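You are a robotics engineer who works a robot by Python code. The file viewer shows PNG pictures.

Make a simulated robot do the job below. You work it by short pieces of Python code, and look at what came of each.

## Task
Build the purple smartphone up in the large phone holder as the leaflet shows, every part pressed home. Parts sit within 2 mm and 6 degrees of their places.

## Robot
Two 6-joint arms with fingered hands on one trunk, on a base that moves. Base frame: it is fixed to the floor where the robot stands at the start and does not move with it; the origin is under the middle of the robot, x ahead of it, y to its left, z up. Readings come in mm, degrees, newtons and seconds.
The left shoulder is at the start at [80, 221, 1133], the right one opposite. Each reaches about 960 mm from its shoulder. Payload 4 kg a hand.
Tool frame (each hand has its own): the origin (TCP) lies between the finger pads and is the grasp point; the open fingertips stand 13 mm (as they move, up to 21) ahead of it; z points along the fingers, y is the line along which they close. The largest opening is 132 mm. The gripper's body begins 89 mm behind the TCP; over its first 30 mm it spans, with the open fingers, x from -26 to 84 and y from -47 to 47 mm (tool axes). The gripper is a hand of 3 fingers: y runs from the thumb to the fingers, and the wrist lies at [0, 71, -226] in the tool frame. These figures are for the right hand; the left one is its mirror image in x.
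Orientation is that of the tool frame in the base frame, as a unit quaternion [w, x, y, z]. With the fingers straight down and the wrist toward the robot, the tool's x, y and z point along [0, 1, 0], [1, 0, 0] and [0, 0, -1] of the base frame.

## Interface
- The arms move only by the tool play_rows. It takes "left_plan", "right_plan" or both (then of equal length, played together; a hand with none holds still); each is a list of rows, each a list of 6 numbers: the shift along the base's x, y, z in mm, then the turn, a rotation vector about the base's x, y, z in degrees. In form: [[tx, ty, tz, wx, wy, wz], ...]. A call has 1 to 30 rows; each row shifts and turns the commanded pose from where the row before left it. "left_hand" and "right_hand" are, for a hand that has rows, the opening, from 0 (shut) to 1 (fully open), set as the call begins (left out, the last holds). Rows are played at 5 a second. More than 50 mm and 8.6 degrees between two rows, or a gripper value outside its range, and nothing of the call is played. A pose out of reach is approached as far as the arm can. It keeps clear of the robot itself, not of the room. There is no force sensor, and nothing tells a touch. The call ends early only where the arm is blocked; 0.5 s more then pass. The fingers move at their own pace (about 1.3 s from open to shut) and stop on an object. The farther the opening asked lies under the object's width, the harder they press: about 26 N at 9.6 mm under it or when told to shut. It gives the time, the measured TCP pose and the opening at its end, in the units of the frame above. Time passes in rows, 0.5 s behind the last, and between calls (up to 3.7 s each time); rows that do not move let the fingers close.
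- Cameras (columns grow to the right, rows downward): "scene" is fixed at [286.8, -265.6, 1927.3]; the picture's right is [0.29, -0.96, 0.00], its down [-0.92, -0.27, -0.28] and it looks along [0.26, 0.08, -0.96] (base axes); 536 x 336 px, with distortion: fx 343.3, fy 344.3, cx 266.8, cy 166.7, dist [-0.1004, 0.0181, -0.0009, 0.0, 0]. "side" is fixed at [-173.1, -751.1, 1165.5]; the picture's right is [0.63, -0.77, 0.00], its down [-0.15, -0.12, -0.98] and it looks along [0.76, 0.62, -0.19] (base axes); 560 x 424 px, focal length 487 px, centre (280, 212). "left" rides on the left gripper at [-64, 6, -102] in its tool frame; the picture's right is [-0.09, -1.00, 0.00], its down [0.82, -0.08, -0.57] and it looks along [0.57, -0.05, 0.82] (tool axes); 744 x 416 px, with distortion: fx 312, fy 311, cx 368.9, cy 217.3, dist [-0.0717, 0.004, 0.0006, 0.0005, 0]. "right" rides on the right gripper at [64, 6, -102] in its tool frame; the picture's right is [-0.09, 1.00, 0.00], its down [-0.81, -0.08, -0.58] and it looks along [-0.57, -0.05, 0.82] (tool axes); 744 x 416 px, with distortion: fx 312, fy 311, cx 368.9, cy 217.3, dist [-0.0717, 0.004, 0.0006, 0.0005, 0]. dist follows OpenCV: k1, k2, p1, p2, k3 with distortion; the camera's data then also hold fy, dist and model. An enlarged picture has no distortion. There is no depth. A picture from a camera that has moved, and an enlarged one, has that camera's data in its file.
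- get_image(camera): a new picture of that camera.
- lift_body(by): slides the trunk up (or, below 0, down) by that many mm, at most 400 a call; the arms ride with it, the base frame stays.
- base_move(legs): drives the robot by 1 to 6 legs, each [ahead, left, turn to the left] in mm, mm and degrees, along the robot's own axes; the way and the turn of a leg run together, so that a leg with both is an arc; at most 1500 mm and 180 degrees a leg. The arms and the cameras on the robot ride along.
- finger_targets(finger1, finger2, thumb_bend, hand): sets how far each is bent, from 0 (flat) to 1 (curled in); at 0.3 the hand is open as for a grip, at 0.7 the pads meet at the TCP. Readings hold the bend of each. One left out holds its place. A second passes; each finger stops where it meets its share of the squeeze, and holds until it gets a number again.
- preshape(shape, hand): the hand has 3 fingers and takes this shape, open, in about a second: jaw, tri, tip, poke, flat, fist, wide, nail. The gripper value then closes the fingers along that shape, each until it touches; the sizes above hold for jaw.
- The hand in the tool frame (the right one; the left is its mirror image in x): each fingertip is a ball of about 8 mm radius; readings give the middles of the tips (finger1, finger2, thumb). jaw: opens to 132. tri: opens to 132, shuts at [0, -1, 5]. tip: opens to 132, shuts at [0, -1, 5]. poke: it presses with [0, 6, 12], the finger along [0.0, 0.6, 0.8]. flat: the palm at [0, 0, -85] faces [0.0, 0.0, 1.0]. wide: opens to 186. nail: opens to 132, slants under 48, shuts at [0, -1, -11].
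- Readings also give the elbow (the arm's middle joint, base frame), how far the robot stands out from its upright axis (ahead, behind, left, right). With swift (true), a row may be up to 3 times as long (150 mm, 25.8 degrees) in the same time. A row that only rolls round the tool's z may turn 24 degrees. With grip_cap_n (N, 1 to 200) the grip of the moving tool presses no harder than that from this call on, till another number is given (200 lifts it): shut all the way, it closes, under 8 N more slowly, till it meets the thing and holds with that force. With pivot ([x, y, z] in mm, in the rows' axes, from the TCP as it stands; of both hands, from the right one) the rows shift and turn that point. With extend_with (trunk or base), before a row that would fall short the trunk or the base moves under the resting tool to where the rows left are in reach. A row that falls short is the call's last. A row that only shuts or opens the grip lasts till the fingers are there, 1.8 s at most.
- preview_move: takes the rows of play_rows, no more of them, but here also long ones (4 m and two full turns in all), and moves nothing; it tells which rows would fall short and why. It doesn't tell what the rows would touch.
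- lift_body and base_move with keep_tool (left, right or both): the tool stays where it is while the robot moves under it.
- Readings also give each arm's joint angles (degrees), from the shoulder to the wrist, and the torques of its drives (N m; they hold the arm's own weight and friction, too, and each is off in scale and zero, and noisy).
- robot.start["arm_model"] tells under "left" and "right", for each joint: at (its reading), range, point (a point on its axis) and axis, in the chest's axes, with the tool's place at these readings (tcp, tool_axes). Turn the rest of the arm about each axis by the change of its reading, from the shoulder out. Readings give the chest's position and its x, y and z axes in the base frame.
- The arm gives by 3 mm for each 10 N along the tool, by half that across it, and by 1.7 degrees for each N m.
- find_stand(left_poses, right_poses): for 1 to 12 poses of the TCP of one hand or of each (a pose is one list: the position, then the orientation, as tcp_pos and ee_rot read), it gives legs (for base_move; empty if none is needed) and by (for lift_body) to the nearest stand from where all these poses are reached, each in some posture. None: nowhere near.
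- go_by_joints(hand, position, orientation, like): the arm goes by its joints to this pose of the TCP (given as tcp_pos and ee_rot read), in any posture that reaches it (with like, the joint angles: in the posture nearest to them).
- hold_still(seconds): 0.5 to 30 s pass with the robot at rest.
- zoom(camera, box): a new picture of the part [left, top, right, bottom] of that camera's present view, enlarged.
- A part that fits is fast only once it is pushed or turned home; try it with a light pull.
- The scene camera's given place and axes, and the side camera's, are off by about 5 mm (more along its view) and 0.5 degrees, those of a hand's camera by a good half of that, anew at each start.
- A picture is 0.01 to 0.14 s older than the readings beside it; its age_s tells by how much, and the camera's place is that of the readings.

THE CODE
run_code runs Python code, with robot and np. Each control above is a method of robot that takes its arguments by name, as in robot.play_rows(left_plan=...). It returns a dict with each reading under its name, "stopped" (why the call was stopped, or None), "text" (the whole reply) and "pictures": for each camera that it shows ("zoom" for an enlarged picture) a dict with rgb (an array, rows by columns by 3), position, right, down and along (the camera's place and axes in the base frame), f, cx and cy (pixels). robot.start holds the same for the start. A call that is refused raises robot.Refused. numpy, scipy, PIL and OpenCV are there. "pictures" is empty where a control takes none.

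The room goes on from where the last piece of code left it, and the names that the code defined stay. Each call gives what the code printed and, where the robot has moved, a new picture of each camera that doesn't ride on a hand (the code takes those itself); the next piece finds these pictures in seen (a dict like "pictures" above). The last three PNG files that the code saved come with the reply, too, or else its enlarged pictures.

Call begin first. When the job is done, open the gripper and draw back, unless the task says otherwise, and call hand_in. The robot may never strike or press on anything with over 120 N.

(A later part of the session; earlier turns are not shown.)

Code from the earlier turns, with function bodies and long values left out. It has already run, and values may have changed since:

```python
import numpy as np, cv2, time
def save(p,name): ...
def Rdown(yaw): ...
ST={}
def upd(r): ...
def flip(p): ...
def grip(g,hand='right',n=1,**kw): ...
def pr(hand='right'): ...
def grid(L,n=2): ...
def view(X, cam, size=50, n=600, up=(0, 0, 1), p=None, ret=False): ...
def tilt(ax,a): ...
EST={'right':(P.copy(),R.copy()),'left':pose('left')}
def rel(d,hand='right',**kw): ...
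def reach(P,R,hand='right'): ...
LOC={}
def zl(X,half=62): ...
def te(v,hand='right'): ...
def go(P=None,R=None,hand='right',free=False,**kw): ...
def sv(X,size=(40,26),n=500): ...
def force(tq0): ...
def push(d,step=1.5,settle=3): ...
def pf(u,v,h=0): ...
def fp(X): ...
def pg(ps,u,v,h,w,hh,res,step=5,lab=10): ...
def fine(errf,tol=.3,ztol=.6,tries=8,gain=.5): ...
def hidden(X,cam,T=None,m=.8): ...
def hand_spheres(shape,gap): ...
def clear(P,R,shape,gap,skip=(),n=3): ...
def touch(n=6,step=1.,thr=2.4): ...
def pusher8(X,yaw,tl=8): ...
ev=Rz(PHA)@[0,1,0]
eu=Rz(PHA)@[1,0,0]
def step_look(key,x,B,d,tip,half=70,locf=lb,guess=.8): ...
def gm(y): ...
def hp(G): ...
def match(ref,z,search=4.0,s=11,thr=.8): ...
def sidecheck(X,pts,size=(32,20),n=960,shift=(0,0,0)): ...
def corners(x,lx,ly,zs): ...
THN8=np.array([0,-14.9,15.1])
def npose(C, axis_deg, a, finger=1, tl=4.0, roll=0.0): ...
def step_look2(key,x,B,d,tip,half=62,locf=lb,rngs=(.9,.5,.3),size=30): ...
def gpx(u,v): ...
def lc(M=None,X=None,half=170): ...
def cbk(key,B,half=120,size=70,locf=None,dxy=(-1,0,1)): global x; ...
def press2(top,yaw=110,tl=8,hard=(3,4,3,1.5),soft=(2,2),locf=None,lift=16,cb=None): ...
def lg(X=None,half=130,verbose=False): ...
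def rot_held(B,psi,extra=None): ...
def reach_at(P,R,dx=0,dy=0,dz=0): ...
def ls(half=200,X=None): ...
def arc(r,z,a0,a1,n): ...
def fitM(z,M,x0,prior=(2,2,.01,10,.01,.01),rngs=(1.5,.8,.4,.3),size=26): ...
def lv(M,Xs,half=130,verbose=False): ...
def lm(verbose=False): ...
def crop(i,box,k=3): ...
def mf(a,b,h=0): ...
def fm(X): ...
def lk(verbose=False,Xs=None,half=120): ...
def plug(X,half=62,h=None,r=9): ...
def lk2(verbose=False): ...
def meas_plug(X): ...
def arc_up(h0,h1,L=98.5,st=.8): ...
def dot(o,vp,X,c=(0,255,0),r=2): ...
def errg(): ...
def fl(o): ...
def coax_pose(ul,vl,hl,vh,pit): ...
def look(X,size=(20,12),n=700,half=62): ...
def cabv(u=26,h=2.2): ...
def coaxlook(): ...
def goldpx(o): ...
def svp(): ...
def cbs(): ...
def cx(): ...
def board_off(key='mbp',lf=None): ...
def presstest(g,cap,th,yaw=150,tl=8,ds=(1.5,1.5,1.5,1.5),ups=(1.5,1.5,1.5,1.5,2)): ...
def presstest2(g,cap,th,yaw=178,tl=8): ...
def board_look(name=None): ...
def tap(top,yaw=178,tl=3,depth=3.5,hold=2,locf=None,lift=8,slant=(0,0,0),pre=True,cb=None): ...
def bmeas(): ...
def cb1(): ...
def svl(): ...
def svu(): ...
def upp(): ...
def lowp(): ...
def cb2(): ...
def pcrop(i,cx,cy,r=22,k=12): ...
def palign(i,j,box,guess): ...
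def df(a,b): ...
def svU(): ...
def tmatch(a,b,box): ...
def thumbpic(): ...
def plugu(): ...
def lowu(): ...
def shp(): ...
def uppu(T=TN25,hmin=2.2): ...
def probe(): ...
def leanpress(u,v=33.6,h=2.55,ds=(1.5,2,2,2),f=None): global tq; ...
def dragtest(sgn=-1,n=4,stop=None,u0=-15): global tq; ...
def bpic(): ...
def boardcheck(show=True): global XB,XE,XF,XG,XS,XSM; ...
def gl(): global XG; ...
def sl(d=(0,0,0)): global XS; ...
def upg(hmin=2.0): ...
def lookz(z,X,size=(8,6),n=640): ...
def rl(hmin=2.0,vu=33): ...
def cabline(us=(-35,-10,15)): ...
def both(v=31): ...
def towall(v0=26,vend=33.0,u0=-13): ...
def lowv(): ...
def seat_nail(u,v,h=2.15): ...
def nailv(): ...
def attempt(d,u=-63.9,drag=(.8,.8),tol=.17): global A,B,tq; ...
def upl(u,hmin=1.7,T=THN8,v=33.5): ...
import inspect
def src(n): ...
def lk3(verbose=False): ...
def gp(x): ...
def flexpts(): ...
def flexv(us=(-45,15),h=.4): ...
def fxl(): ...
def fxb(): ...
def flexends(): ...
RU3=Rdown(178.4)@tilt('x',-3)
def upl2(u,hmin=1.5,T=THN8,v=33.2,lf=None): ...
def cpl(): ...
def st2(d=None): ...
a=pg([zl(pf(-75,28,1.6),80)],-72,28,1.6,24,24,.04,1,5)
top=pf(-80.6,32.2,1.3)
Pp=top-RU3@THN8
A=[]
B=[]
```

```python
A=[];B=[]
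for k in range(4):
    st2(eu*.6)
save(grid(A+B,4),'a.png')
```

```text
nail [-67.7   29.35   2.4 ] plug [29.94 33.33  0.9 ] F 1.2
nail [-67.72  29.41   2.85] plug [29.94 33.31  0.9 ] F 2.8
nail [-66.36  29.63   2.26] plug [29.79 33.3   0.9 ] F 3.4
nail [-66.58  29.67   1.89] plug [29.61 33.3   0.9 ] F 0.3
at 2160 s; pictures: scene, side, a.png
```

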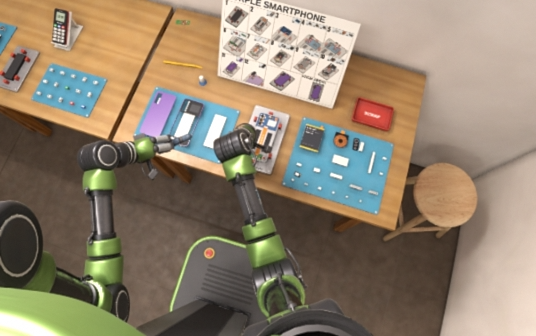

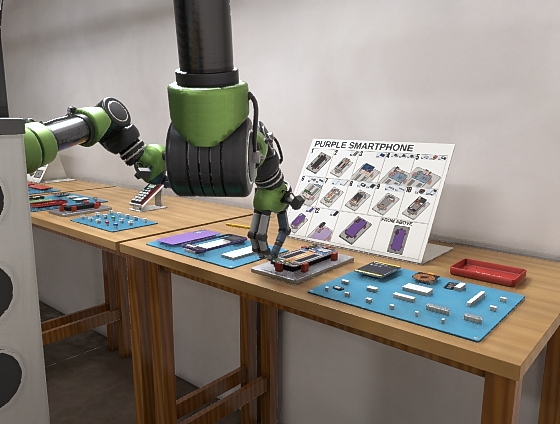

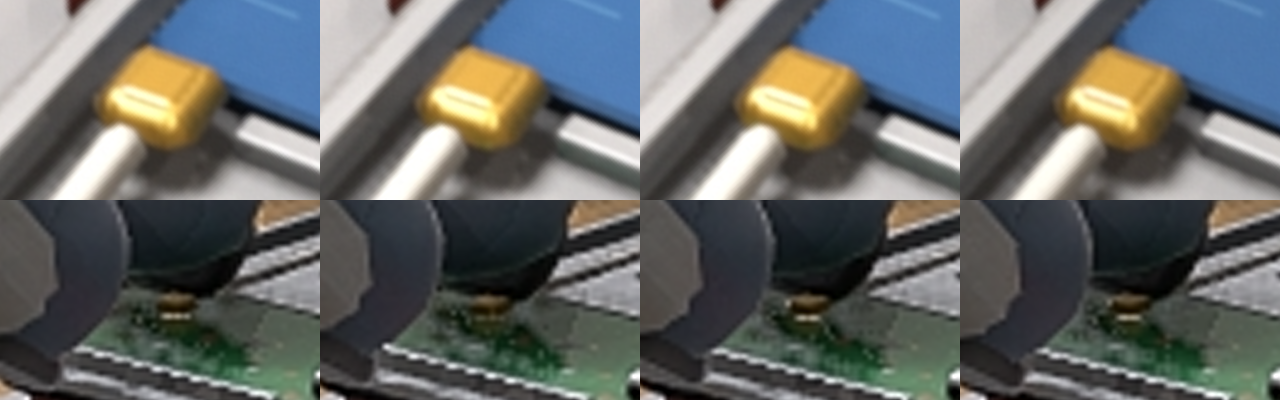

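```python
A=[];B=[]
st2(-eu*.9+[0,0,-.3])
for k in range(3): st2([0,0,-.9])
save(grid(A+B,4),'a.png')
```

```text
nail [-66.75  29.74   1.85] plug [29.61 33.26  0.9 ] F 3.0
nail [-66.52  29.81   2.22] plug [29.68 33.29  0.9 ] F 4.4
nail [-66.22  29.83   1.46] plug [29.7  33.31  0.9 ] F 4.4
nail [-66.75  29.84   2.09] plug [29.75 33.33  0.9 ] F 8.0
at 2166 s; pictures: scene, side, a.png
```

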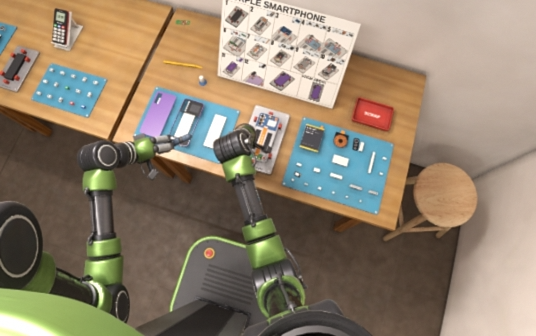

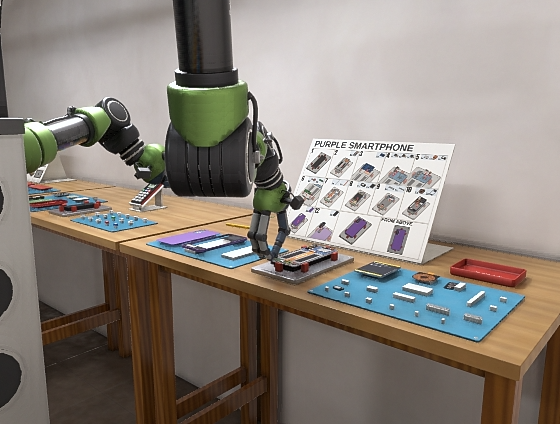

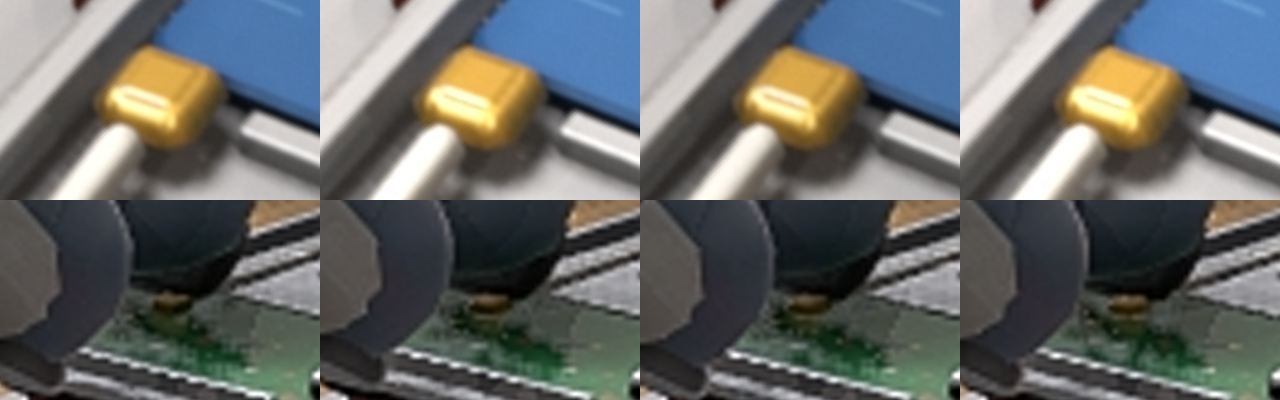

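```python
def fz(): return sv(pf(30,33,1.8),(12,6),900)
B=[fz()];A=[]
push(list(-eu*.5+[0,0,1.5]),step=.6,settle=2);upl2(29.5,hmin=0,lf=lg);B.append(fz())
push([0,0,4.5],step=.7,settle=2);upl2(29.5,hmin=0,lf=lg);B.append(fz())
save(np.vstack(B),'a.png');save(grid(A),'b.png')
def gc(o):
    o=o.astype(float);w=np.clip(o[...,0]-o[...,2]-25,0,None)*(o[...,1]>o[...,0]*.6);w[:,:200]=0;w[:,700:]=0;w[:80]=0;yy,xx=np.mgrid[:o.shape[0],:o.shape[1]];return (w*xx).sum()/w.sum()/75,(w*yy).sum()/w.sum()/75
print([np.round(gc(o),2) for o in B])
```

```text
nail [-67.36  29.88   2.35] plug [29.75 33.26  0.9 ] F 6.3
nail [-67.59  29.26   3.36] plug [29.13 33.19  0.9 ] F 0.5
[array([4.97, 2.2 ]), array([4.96, 2.18]), array([4.84, 2.52])]
at 2171 s; pictures: scene, side, a.png, b.png
```

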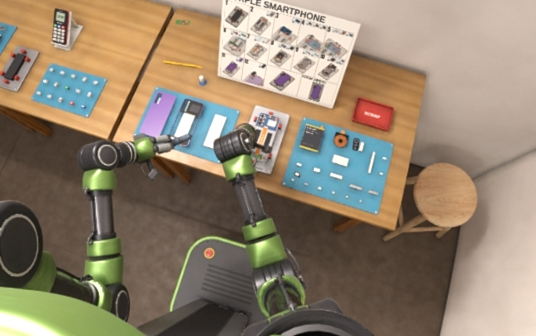

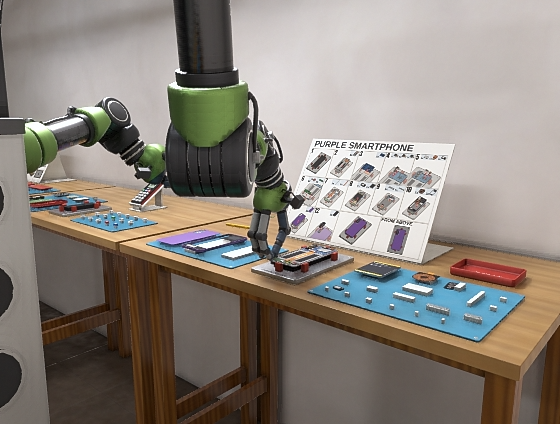

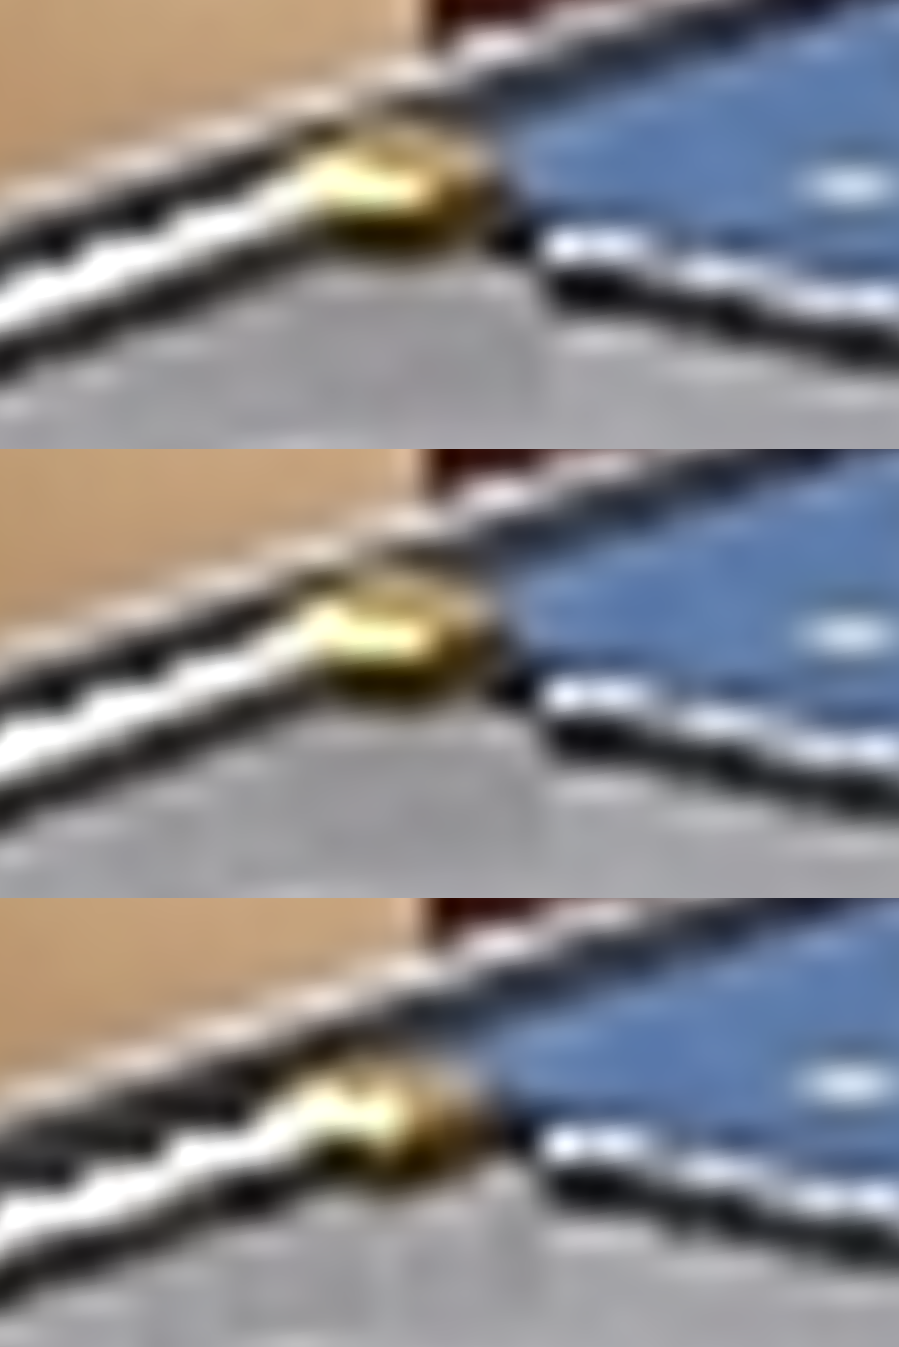

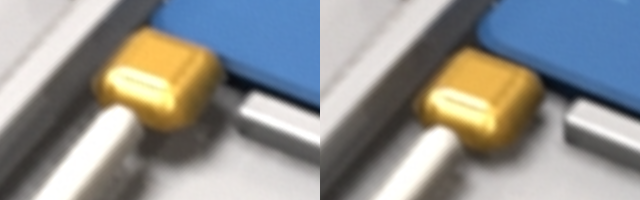

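```python
A=[];B=[]
def s3(d):
    push(list(d),step=.6,settle=2);upl2(29.5,hmin=0,lf=lg);o=fz();B.append(cv2.resize(o,(320,160)));print('   side',np.round(gc(o),2))
s3([0,0,-1.6]);s3(-eu*.7+[0,0,-.6]);s3(-eu*.6+[0,0,-.5]);s3([0,0,-.8])
save(np.vstack([grid(A,4),grid(B,4)]),'a.png')
```

```text
nail [-67.78  29.91   3.04] plug [29.13 33.14  0.9 ] F 0.5
   side [4.82 2.5 ]
nail [-68.85  29.82   2.3 ] plug [29.87 34.21  0.9 ] F 2.2
   side [4.38 1.59]
nail [-68.55  29.89   1.81] plug [29.14 33.67  0.9 ] F 2.6
   side [4.38 1.75]
nail [-68.55  29.91   2.37] plug [29.19 33.67  0.9 ] F 4.1
   side [4.37 1.77]
at 2175 s; pictures: scene, side, a.png
```

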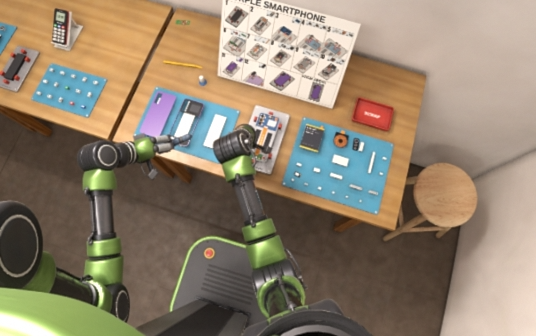

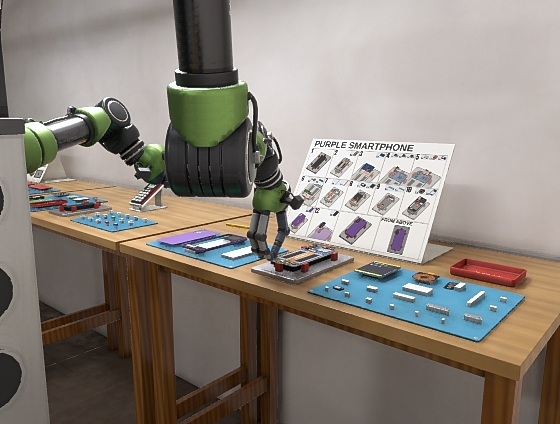

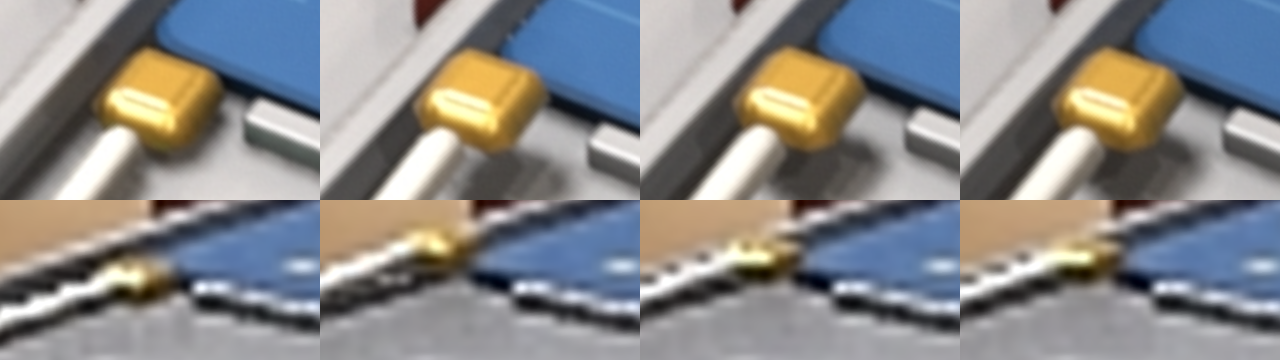

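```python
A=[];B=[]
for k in range(4): s3(eu*.8)
save(np.vstack([grid(A,4),grid(B,4)]),'a.png')
```

```text
nail [-68.84  29.96   1.78] plug [29.44 33.67  0.9 ] F 3.1
   side [4.52 1.89]
nail [-67.43  29.91   2.35] plug [29.58 33.78  0.9 ] F 4.3
   side [4.63 1.91]
nail [-66.47  29.75   2.26] plug [29.56 33.    0.9 ] F 2.9
   side [5.17 2.4 ]
nail [-65.99  29.93   2.28] plug [29.55 33.05  0.9 ] F 0.1
   side [5.19 2.41]
at 2179 s; pictures: scene, side, a.png
```

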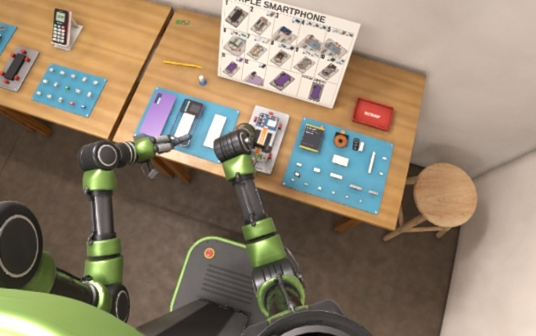

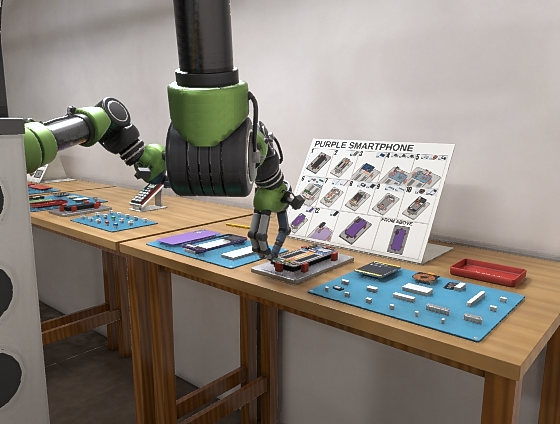

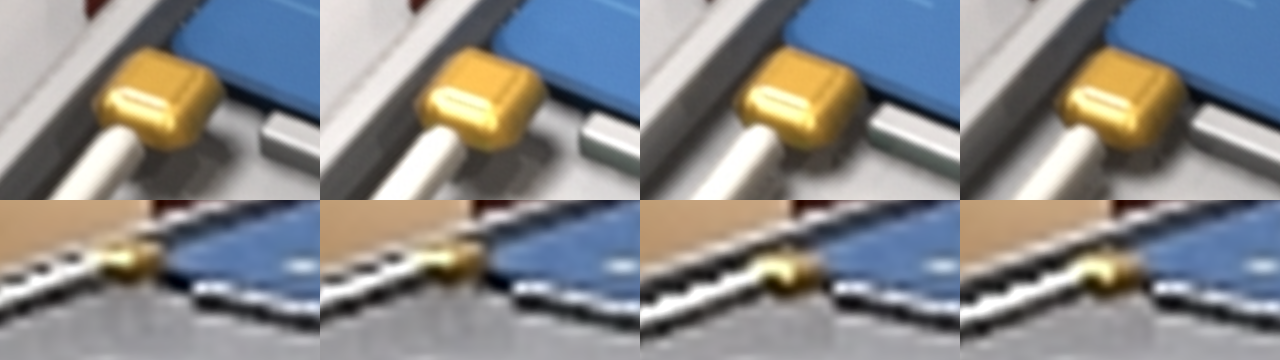

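```python
push([0,0,4],step=.8,settle=1);rel([0,0,12],step=5)
go(pf(-30,10,40),Rdown(120),step=10,astep=8,settle=0);go(pf(-20,0,40),Rdown(92),step=10,astep=8)
# side camera looks along azimuth ~37 deg: put tool x along that line of sight
Rl=Rdown(127);go(pf(-20,0,40),Rl,step=10,astep=8)
upd(robot.preshape(shape='nail',hand='right'));B=[]
for cap in (3.5,12,30):
    grip(.1);grip(0,grip_cap_n=cap,n=1);grip(0,n=5);pr();B.append(sv(te([0,0,-4]),(36,24),600))
grip(.1,grip_cap_n=3.5);save(grid(B,3),'a.png')
```

```text
[650.9, -134.6, 907.2] 0.0 nail [0.76, 0.76, 0.61] [[12.3, 6.2, -11.8], [-12.2, 4.7, -10.3], [0.4, -5.1, -13.2]]
[650.9, -134.6, 907.2] 0.1 nail [0.77, 0.77, 0.62] [[12.2, 3.1, -11.6], [-12.2, 2.6, -11.0], [0.9, -3.9, -12.7]]
[650.9, -134.6, 907.2] 0.0 nail [0.77, 0.77, 0.63] [[11.7, 3.1, -11.4], [-11.7, 2.6, -11.0], [-0.1, -3.1, -14.9]]
at 2202 s; pictures: scene, side, a.png
```

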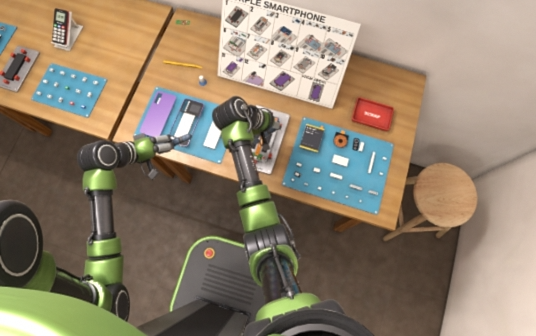

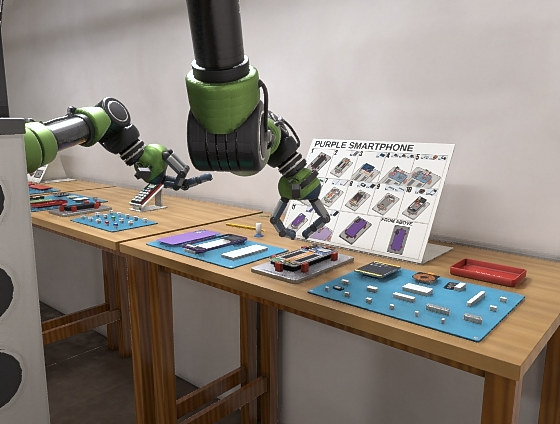

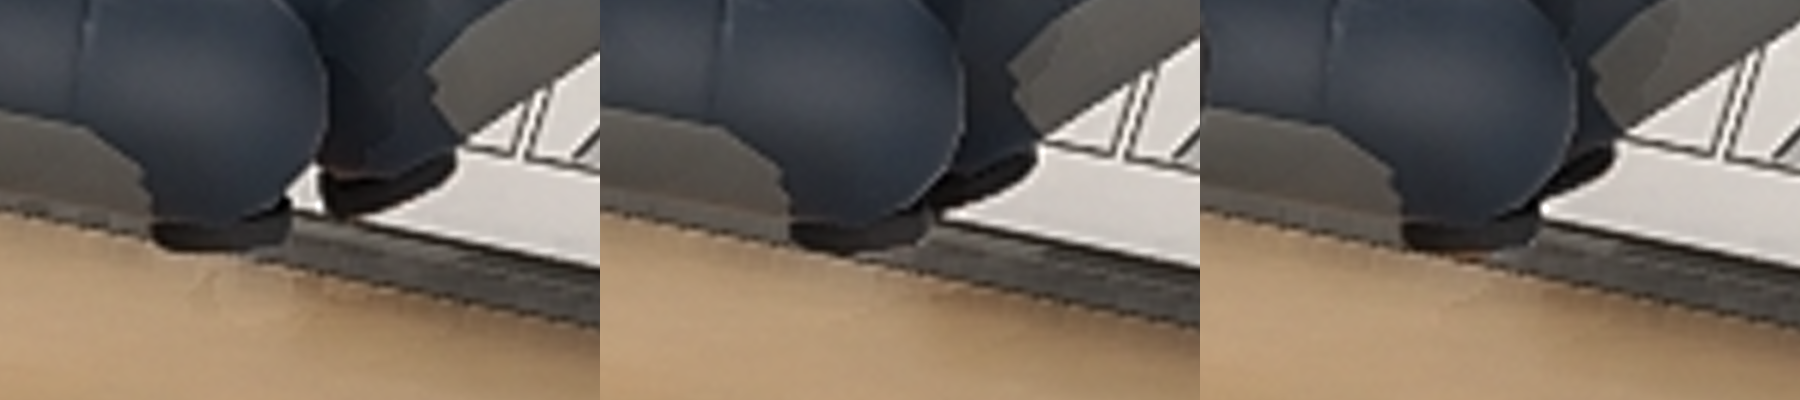

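```python
upd(robot.preshape(shape='jaw',hand='right'));grip(.3,grip_cap_n=200)
go(pf(-25,28,26),Rdown(95),step=10,astep=8);lc();print(fp(plug(pf(-67,29,1.6),r=4)),fp(plug(pf(29,33,.7),r=4)))
R=Rdown(92)@tilt('x',4);top=pf(-15,33.9,.45);Pp=top-R@THN8;print(reach(Pp,R)[0],reach(Pp+[0,0,10],R)[0],clear(Pp,R,'jaw',10.5,n=3),clear(Pp-ev*11,R,'jaw',10.5,n=3))
for v in (18,20,22):
  for tl in (0,-3):
    Rn=Rdown(88.4)@tilt('x',tl);Pn=pf(-17,v,0)-Rn@[0,0,-1.0];print(v,tl,round(reach(Pn,Rn)[0]),clear(Pn,Rn,'nail',6,n=3,skip=('floor',)))
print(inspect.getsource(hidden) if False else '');S,nm=hand_spheres('nail',0);print(S[[i for i,k in enumerate(nm) if k in('f1','f1n','thn')]].round(1).tolist())
save(flip(LOC['p']),'a.png')
```

```text
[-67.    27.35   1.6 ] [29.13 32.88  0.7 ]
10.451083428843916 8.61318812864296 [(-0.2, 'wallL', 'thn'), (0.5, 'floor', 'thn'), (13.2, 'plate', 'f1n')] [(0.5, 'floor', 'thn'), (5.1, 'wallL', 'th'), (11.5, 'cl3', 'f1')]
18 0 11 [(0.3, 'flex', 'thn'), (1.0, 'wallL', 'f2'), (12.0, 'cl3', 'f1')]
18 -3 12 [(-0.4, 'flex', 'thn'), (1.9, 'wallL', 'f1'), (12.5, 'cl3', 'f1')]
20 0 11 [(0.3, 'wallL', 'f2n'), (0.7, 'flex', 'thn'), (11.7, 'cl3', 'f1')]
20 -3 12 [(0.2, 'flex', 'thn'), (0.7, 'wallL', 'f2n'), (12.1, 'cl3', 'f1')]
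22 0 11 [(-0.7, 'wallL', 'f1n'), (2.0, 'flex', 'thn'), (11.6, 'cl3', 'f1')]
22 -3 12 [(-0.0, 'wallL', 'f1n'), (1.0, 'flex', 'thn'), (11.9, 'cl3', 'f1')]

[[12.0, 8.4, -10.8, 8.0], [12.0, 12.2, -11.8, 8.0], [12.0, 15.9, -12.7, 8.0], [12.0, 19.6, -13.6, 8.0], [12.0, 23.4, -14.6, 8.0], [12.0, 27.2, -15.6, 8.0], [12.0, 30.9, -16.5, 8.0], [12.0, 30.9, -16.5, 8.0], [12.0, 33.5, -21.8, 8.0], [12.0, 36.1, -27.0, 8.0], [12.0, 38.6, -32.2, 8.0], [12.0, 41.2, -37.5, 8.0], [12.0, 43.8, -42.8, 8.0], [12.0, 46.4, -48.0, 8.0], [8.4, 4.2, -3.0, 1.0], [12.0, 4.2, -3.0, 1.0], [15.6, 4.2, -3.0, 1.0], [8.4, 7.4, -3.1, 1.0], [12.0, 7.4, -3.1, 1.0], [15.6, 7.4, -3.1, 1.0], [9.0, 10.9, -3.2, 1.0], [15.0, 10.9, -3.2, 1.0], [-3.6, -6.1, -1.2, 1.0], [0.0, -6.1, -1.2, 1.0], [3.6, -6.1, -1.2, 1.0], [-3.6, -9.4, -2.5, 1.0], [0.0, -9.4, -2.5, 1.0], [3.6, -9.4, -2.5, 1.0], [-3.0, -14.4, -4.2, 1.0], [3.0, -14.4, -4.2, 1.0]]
at 2207 s; pictures: scene, side, a.png
```

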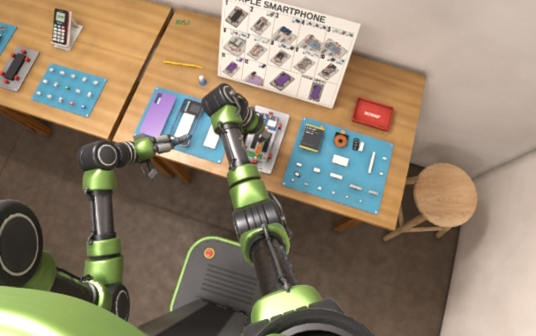

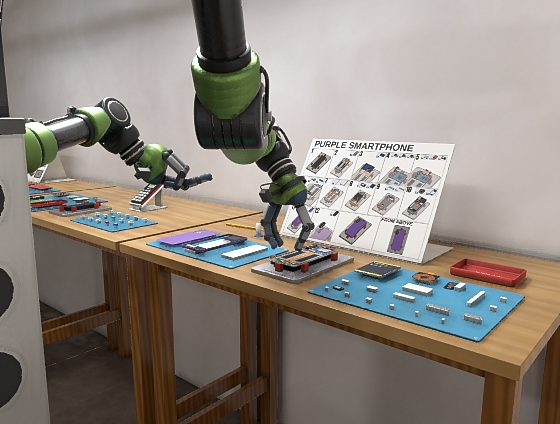

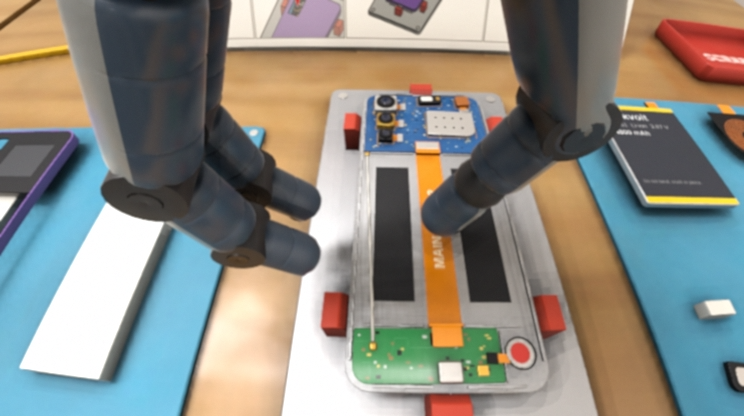

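```python
R=Rdown(92)@tilt('x',2);top=pf(-40,33.0,.6);Pp=top-R@THN8;print(reach(Pp,R)[0],reach(Pp+[0,0,10],R)[0],clear(Pp,R,'jaw',10.5,n=3),clear(Pp-ev*8,R,'jaw',10.5,n=3),clear(Pp-ev*16,R,'jaw',10.5,n=3))
R=Rdown(92)@tilt('x',-5);Pp=top-R@THN8;print(reach(Pp,R)[0],reach(Pp+[0,0,10],R)[0],clear(Pp,R,'jaw',10.5,n=3),clear(Pp-ev*8,R,'jaw',10.5,n=3),clear(Pp-ev*16,R,'jaw',10.5,n=3))
```

```text
7.041412219301677 5.44050413740149 [(0.6, 'floor', 'thn'), (0.7, 'wallL', 'thn'), (2.5, 'cl3', 'th')] [(0.6, 'floor', 'thn'), (1.2, 'cl3', 'f1'), (4.0, 'wallL', 'th')] [(-3.2, 'cl3', 'f1n'), (0.6, 'floor', 'thn'), (3.7, 'wallL', 'f1')]
8.662378851813813 7.094497016049104 [(0.7, 'floor', 'thn'), (0.8, 'wallL', 'thn'), (3.0, 'cl3', 'th')] [(0.7, 'floor', 'thn'), (3.3, 'cl3', 'f1'), (5.0, 'wallL', 'th')] [(0.1, 'cl3', 'f1n'), (0.7, 'floor', 'thn'), (5.4, 'wallL', 'f1')]
at 2207 s; pictures: none, as the robot has not moved
```

```python
R=Rdown(92)@tilt('x',-6);top=pf(-34,33.2,.5);Pp=top-R@THN8;print(clear(Pp-ev*14,R,'jaw',10.5,n=3))
go(Pp+[0,0,10],R,step=8,right_hand=.08);lc();go(Pp+[0,0,3],R,step=4);lc();tq=ST['right_joint torques']
fine(lambda:(lc() and top+[0,0,2.5]-te(THN8)),tol=.4,ztol=.4,gain=.7,tries=4)
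def lp(d,v):
    push(list(d),step=.8,settle=2);lc();q=plug(pf(-66.5,v,1.6),r=5);q=None if q is None else fp(q).round(1);print(fp(te(THN8)),q,round(force(tq),1));return v if q is None else q[1]
v=lp([0,0,-2.5],27)
for k in range(4): v=lp(-ev*3.2+[0,0,np.clip(.5-fp(te(THN8))[2],-.3,.3)],v-(3 if k else 1))
save(flip(LOC['p']),'a.png')
```

```text
[(0.5, 'cl3', 'f1n'), (0.6, 'floor', 'thn'), (6.9, 'wallL', 'f1')]
  e [ 0.28 -0.62 -0.18];  e [-0.01 -0.07 -0.49];  e [-0.33  0.5   0.22];  e [-0.33  0.09 -0.08]; ok
[-33.41  33.08   0.62] [-67.1  27.3   1.6] 0.7
[-33.96  30.24   0.29] [-66.9  24.    1.6] 1.0
[-33.7   26.74   0.78] [-66.4  19.4   1.6] 1.5
[-33.88  24.1    0.48] [-65.7  14.8   1.6] 1.2
[-33.41  21.44   0.11] [-64.3   8.4   1.6] 3.3
at 2220 s; pictures: scene, side, a.png
```

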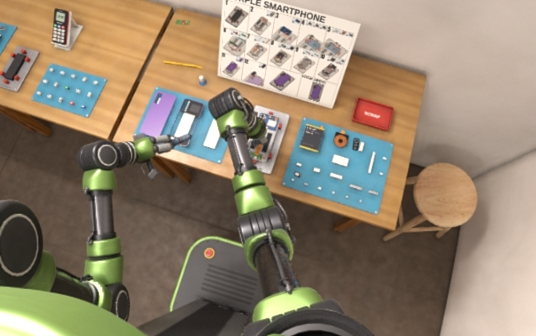

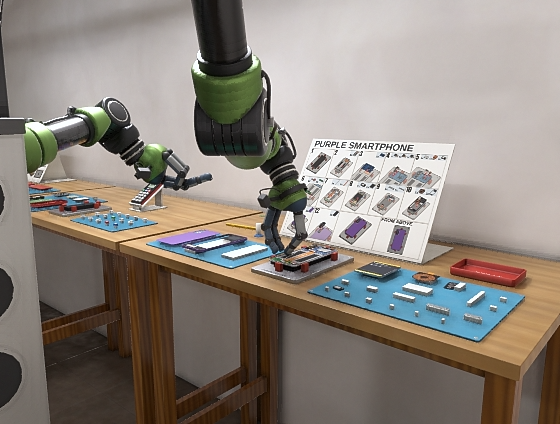

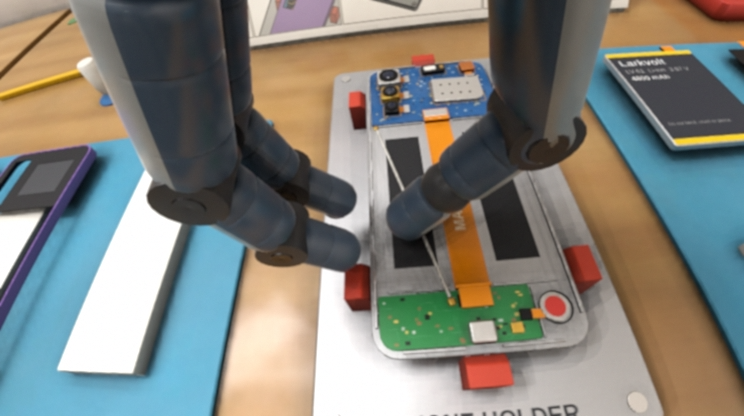

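```python
push(list(ev*1.5+[0,0,2]),step=1,settle=0);rel([0,0,20],step=6);grip(.3);lc()
Lo=plug(pf(-64.3,8.4,1.65),r=3.5);Up=plug(pf(29,33,.7),r=3.5);print(fp(Lo),fp(Up));dc=(Up-Lo)/np.linalg.norm(Up-Lo);yawc=np.degrees(np.arctan2(dc[1],dc[0]))
upd(robot.preshape(shape='nail',hand='right'));grip(.04,grip_cap_n=8);pr()
Gc=Lo+dc*39;Rn=Rdown(yawc+90)@tilt('x',0);GN=np.array([0,-1,-1.7]);Pn=Gc-Rn@GN;print(fp(Gc),reach(Pn,Rn)[0],clear(Pn,Rn,'nail',5,n=4))
go(Pn+[0,0,12],Rn,step=6,astep=5);lc();go(Pn+[0,0,3],Rn,step=3);lc();print(Pn-EST['right'][0])
z=zl(Gc,80);o=z['rgb'].copy();dot(o,z,[Lo+dc*s for s in np.arange(10,80,4)],(255,0,0));save(fl(o),'a.png');save(sv(Gc+[0,0,3],(44,24),900),'b.png')
```

```text
[-64.33   8.45   1.65] [29.01 32.5   0.7 ]
[638.9, -100.0, 905.8] 4.3 nail [0.73, 0.73, 0.56] [[11.7, 10.6, -11.1], [-11.9, 11.9, -10.7], [-0.4, -12.0, -11.4]]
[-26.56  18.18   1.27] 16.12130254940118 [(-0.2, 'floor', 'thn'), (-0.2, 'wallL', 'f2n'), (0.8, 'flex', 'thn'), (2.6, 'cl3', 'f1')]
[-0.24  0.52 -2.3 ]
at 2230 s; pictures: scene, side, a.png, b.png
```

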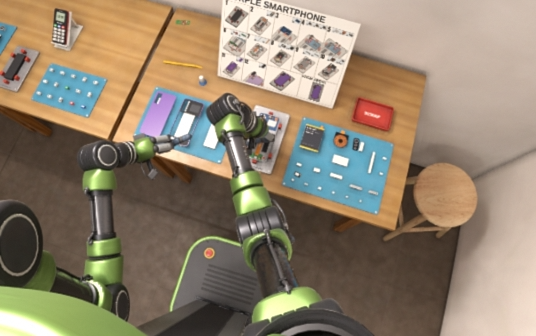

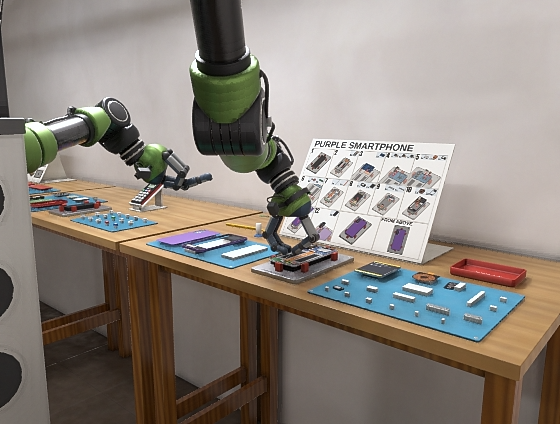

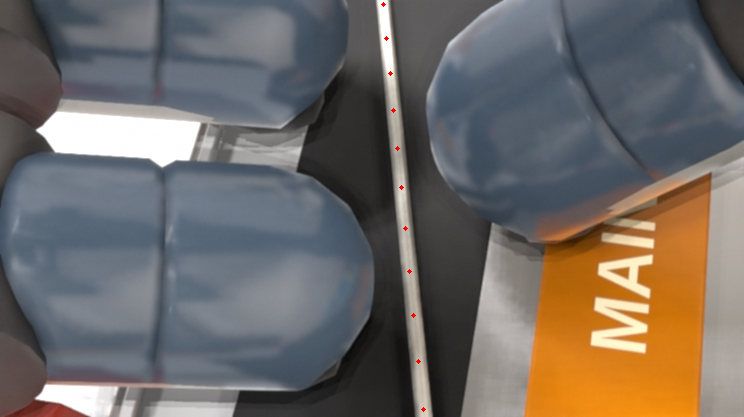

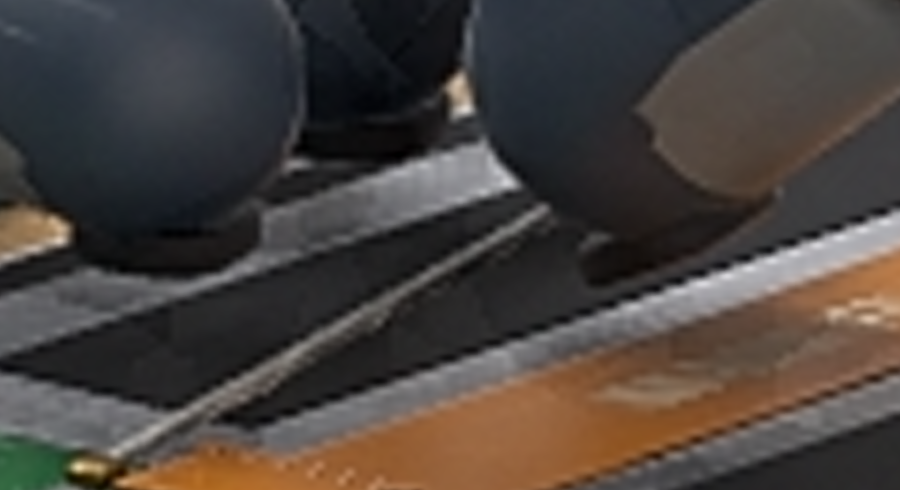

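```python
grip(.015);pr();push([-.2,.3,-1.0],step=.6);touch(n=5,step=.5,thr=1.3);keep=EST['right'];lc();print(Pn-EST['right'][0]);
B=[sv(Gc+[0,0,2],(30,15),750)]
grip(0,grip_cap_n=8,n=1);grip(0,n=4);pr();lc();B.append(sv(Gc+[0,0,2],(30,15),750))
A=[look(Up,(10,6),375),look(Lo,(10,6),375)]
push([0,0,2.0],step=.7);pr();lc();B.append(sv(Gc+[0,0,2],(30,15),750));A+=[look(Up+[0,0,1.5],(10,6),375),look(Lo+[0,0,1.5],(10,6),375)]
B.append(sv(Gc+[0,0,2],(80,40),750));save(grid(B,2),'b.png');save(grid(A,4),'a.png')
```

```text
[646.4, -116.5, 869.5] 0.0 nail [0.76, 0.76, 0.62] [[11.8, 4.4, -11.3], [-11.9, 4.5, -12.2], [-0.4, -3.7, -14.0]]
[(866.6, 867.2, 0.4), (866.1, 865.5, 0.7), (865.6, 865.6, 0.7), (865.1, 865.6, 0.5), (864.6, 864.9, 0.2)]
[-0.35  0.03  1.06]
[647.1, -116.0, 864.9] 0.0 nail [0.76, 0.76, 0.62] [[11.6, 3.8, -10.9], [-12.3, 4.0, -11.3], [-0.4, -3.7, -14.0]]
[646.9, -116.8, 866.3] 0.0 nail [0.76, 0.76, 0.62] [[11.6, 3.8, -10.9], [-12.3, 4.0, -11.3], [-0.4, -3.7, -14.0]]
at 2249 s; pictures: scene, side, b.png, a.png
```

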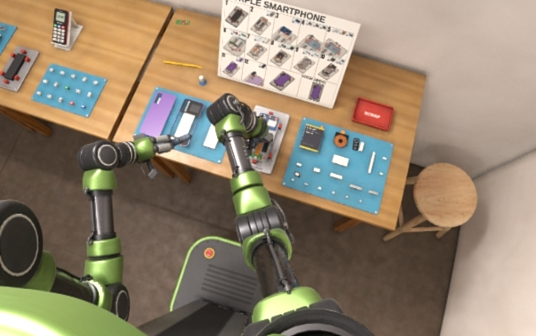

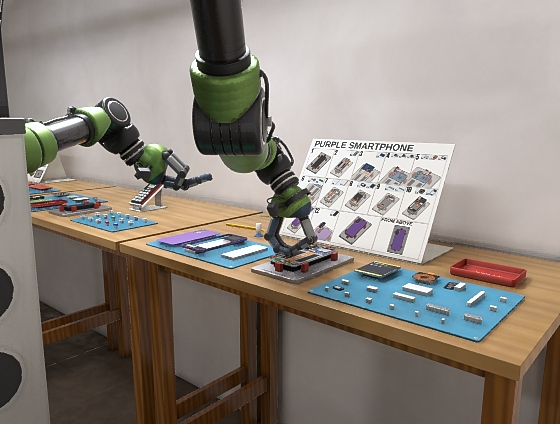

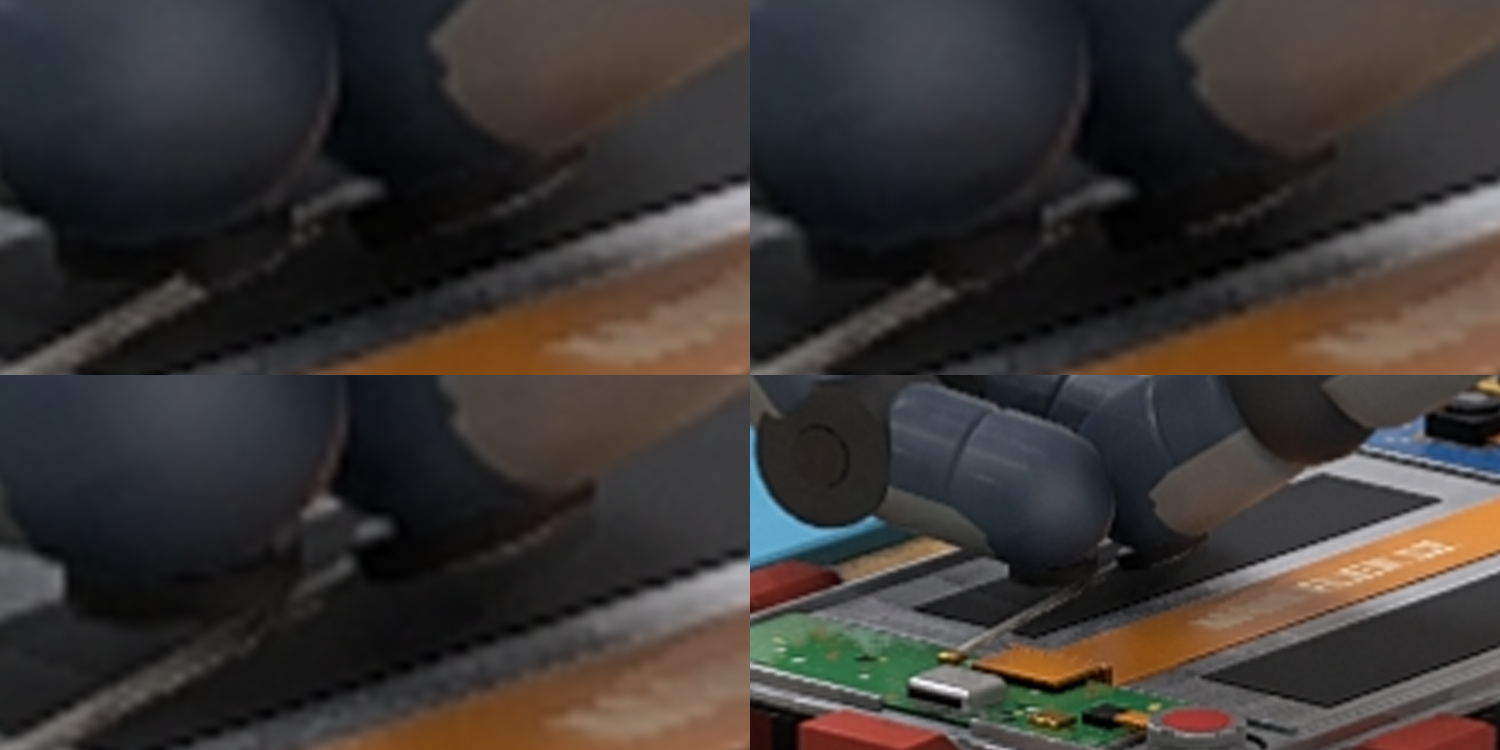

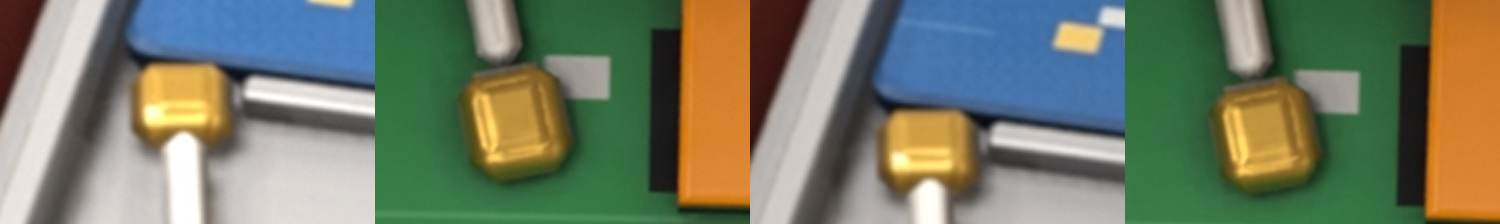

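```python
push([0,0,1.5]);grip(.04);pr();lc();Lo=plug(pf(-64.3,8.4,1.65),r=3.5);Up=plug(pf(29,33,.7),r=3.5);print(fp(Lo),fp(Up));dc=(Up-Lo)/np.linalg.norm(Up-Lo)
Gc=Lo+dc*38;Pn=Gc-Rn@GN-Rn@[0,.6,0];push(list(Pn-EST['right'][0]+[0,0,.8]),step=1);touch(n=7,step=.5,thr=1.5);lc();print(Pn-EST['right'][0]);pr()
B=[sv(Gc+[0,0,2],(30,15),750)]
grip(0,grip_cap_n=8,n=1);grip(0,n=4);pr();lc();B.append(sv(Gc+[0,0,2],(30,15),750))
A=[look(Up,(10,6),375),look(Lo,(10,6),375)]
push([0,0,2.6],step=.7);pr();lc();B.append(sv(Gc+[0,0,2],(30,15),750));A+=[look(Up+[0,0,1.5],(10,6),375),look(Lo+[0,0,1.5],(10,6),375)]
B.append(sv(Gc+[0,0,2],(80,40),750));save(grid(B,2),'b.png');save(grid(A,4),'a.png')
```

```text
[644.5, -117.1, 868.1] 4.8 nail [0.74, 0.74, 0.56] [[12.3, 9.5, -11.0], [-12.4, 10.0, -10.3], [0.2, -10.9, -11.5]]
[-64.66   9.64   1.65] [29.01 32.7   0.7 ]
[(866.1, 866.4, -0.3), (865.6, 867.1, -0.6), (865.1, 867.2, 0.3), (864.6, 865.6, 0.1), (864.1, 865.4, 0.2), (863.6, 865.4, 1.2), (863.1, 864.8, 1.9)]
[-0.78  0.13  1.06]
[645.3, -116.5, 864.8] 6.0 nail [0.73, 0.73, 0.56] [[12.1, 10.6, -11.1], [-12.3, 10.1, -11.5], [0.6, -12.1, -12.4]]
[645.8, -116.0, 863.7] 0.0 nail [0.76, 0.76, 0.61] [[11.9, 4.4, -11.1], [-12.2, 5.1, -11.7], [-0.2, -4.8, -13.3]]
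[646.7, -117.2, 867.7] 0.0 nail [0.76, 0.76, 0.61] [[11.9, 4.4, -11.1], [-11.8, 4.0, -11.1], [-0.2, -4.8, -13.3]]
at 2264 s; pictures: scene, side, b.png, a.png
```

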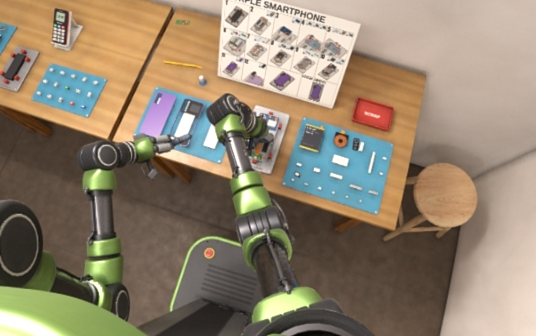

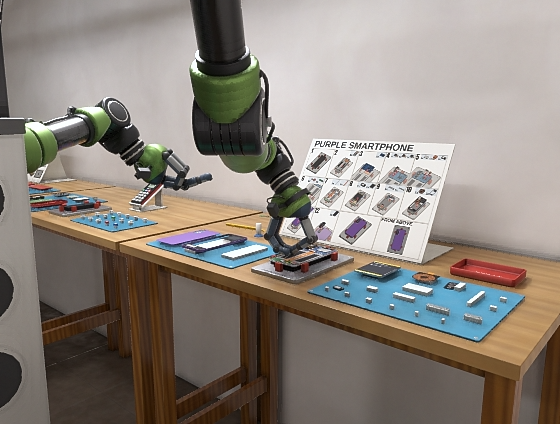

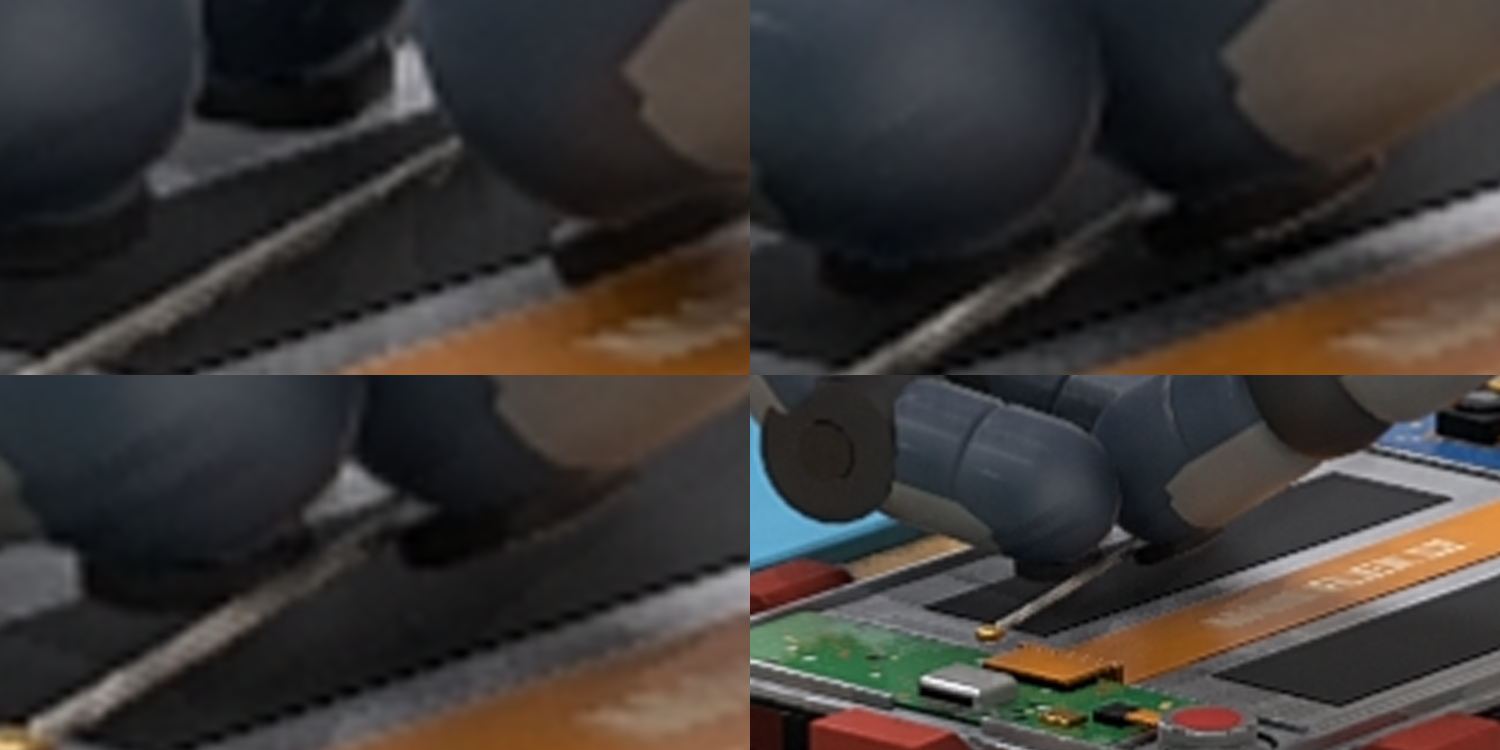

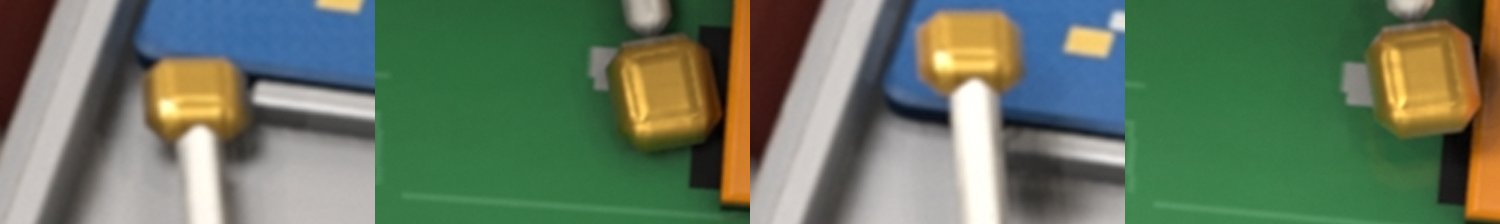

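```python
push([0,0,2],step=1);lc()
def tri_plug(X):
    # triangulate a plug from the hand camera and the side camera
    a=plug(X,r=4.5);c1=LOC['cam'][0];vp=view(a,'side',(10,8),500,ret=True);o=vp['rgb'].astype(float);w=np.clip(o[...,0]-o[...,2]-35,0,None)*(o[...,1]>o[...,0]*.7)
    return a,vp['rgb']
h0=fp(te(GN))[2];print(h0)
for dh in (-1,0,1):
    l_=plug(pf(-64,8,h0+dh),r=5);u_=plug(pf(29,32,h0+dh),r=5);print(dh,fp(l_),fp(u_),np.linalg.norm(u_-l_))
l_=plug(pf(-64,8,h0),r=5);u_=plug(pf(29,32,h0),r=5)
O=[]
for X in (l_,u_):
    vp=view(X,'side',(16,12),640,ret=True);o=vp['rgb'].copy();dot(o,vp,[X+[0,0,1.2]],(255,0,0),3);O.append(o)
save(grid(O),'a.png')
```

```text
3.658277017866112
-1 [-63.02   5.95   2.66] [32.52 33.17  2.66] 99.33867651329764
0 [-63.12   5.95   3.66] [31.68 32.93  3.66] 98.55634285884172
1 [-63.22   5.95   4.66] [30.48 32.69  4.66] 97.4410368043353
at 2265 s; pictures: scene, side, a.png
```

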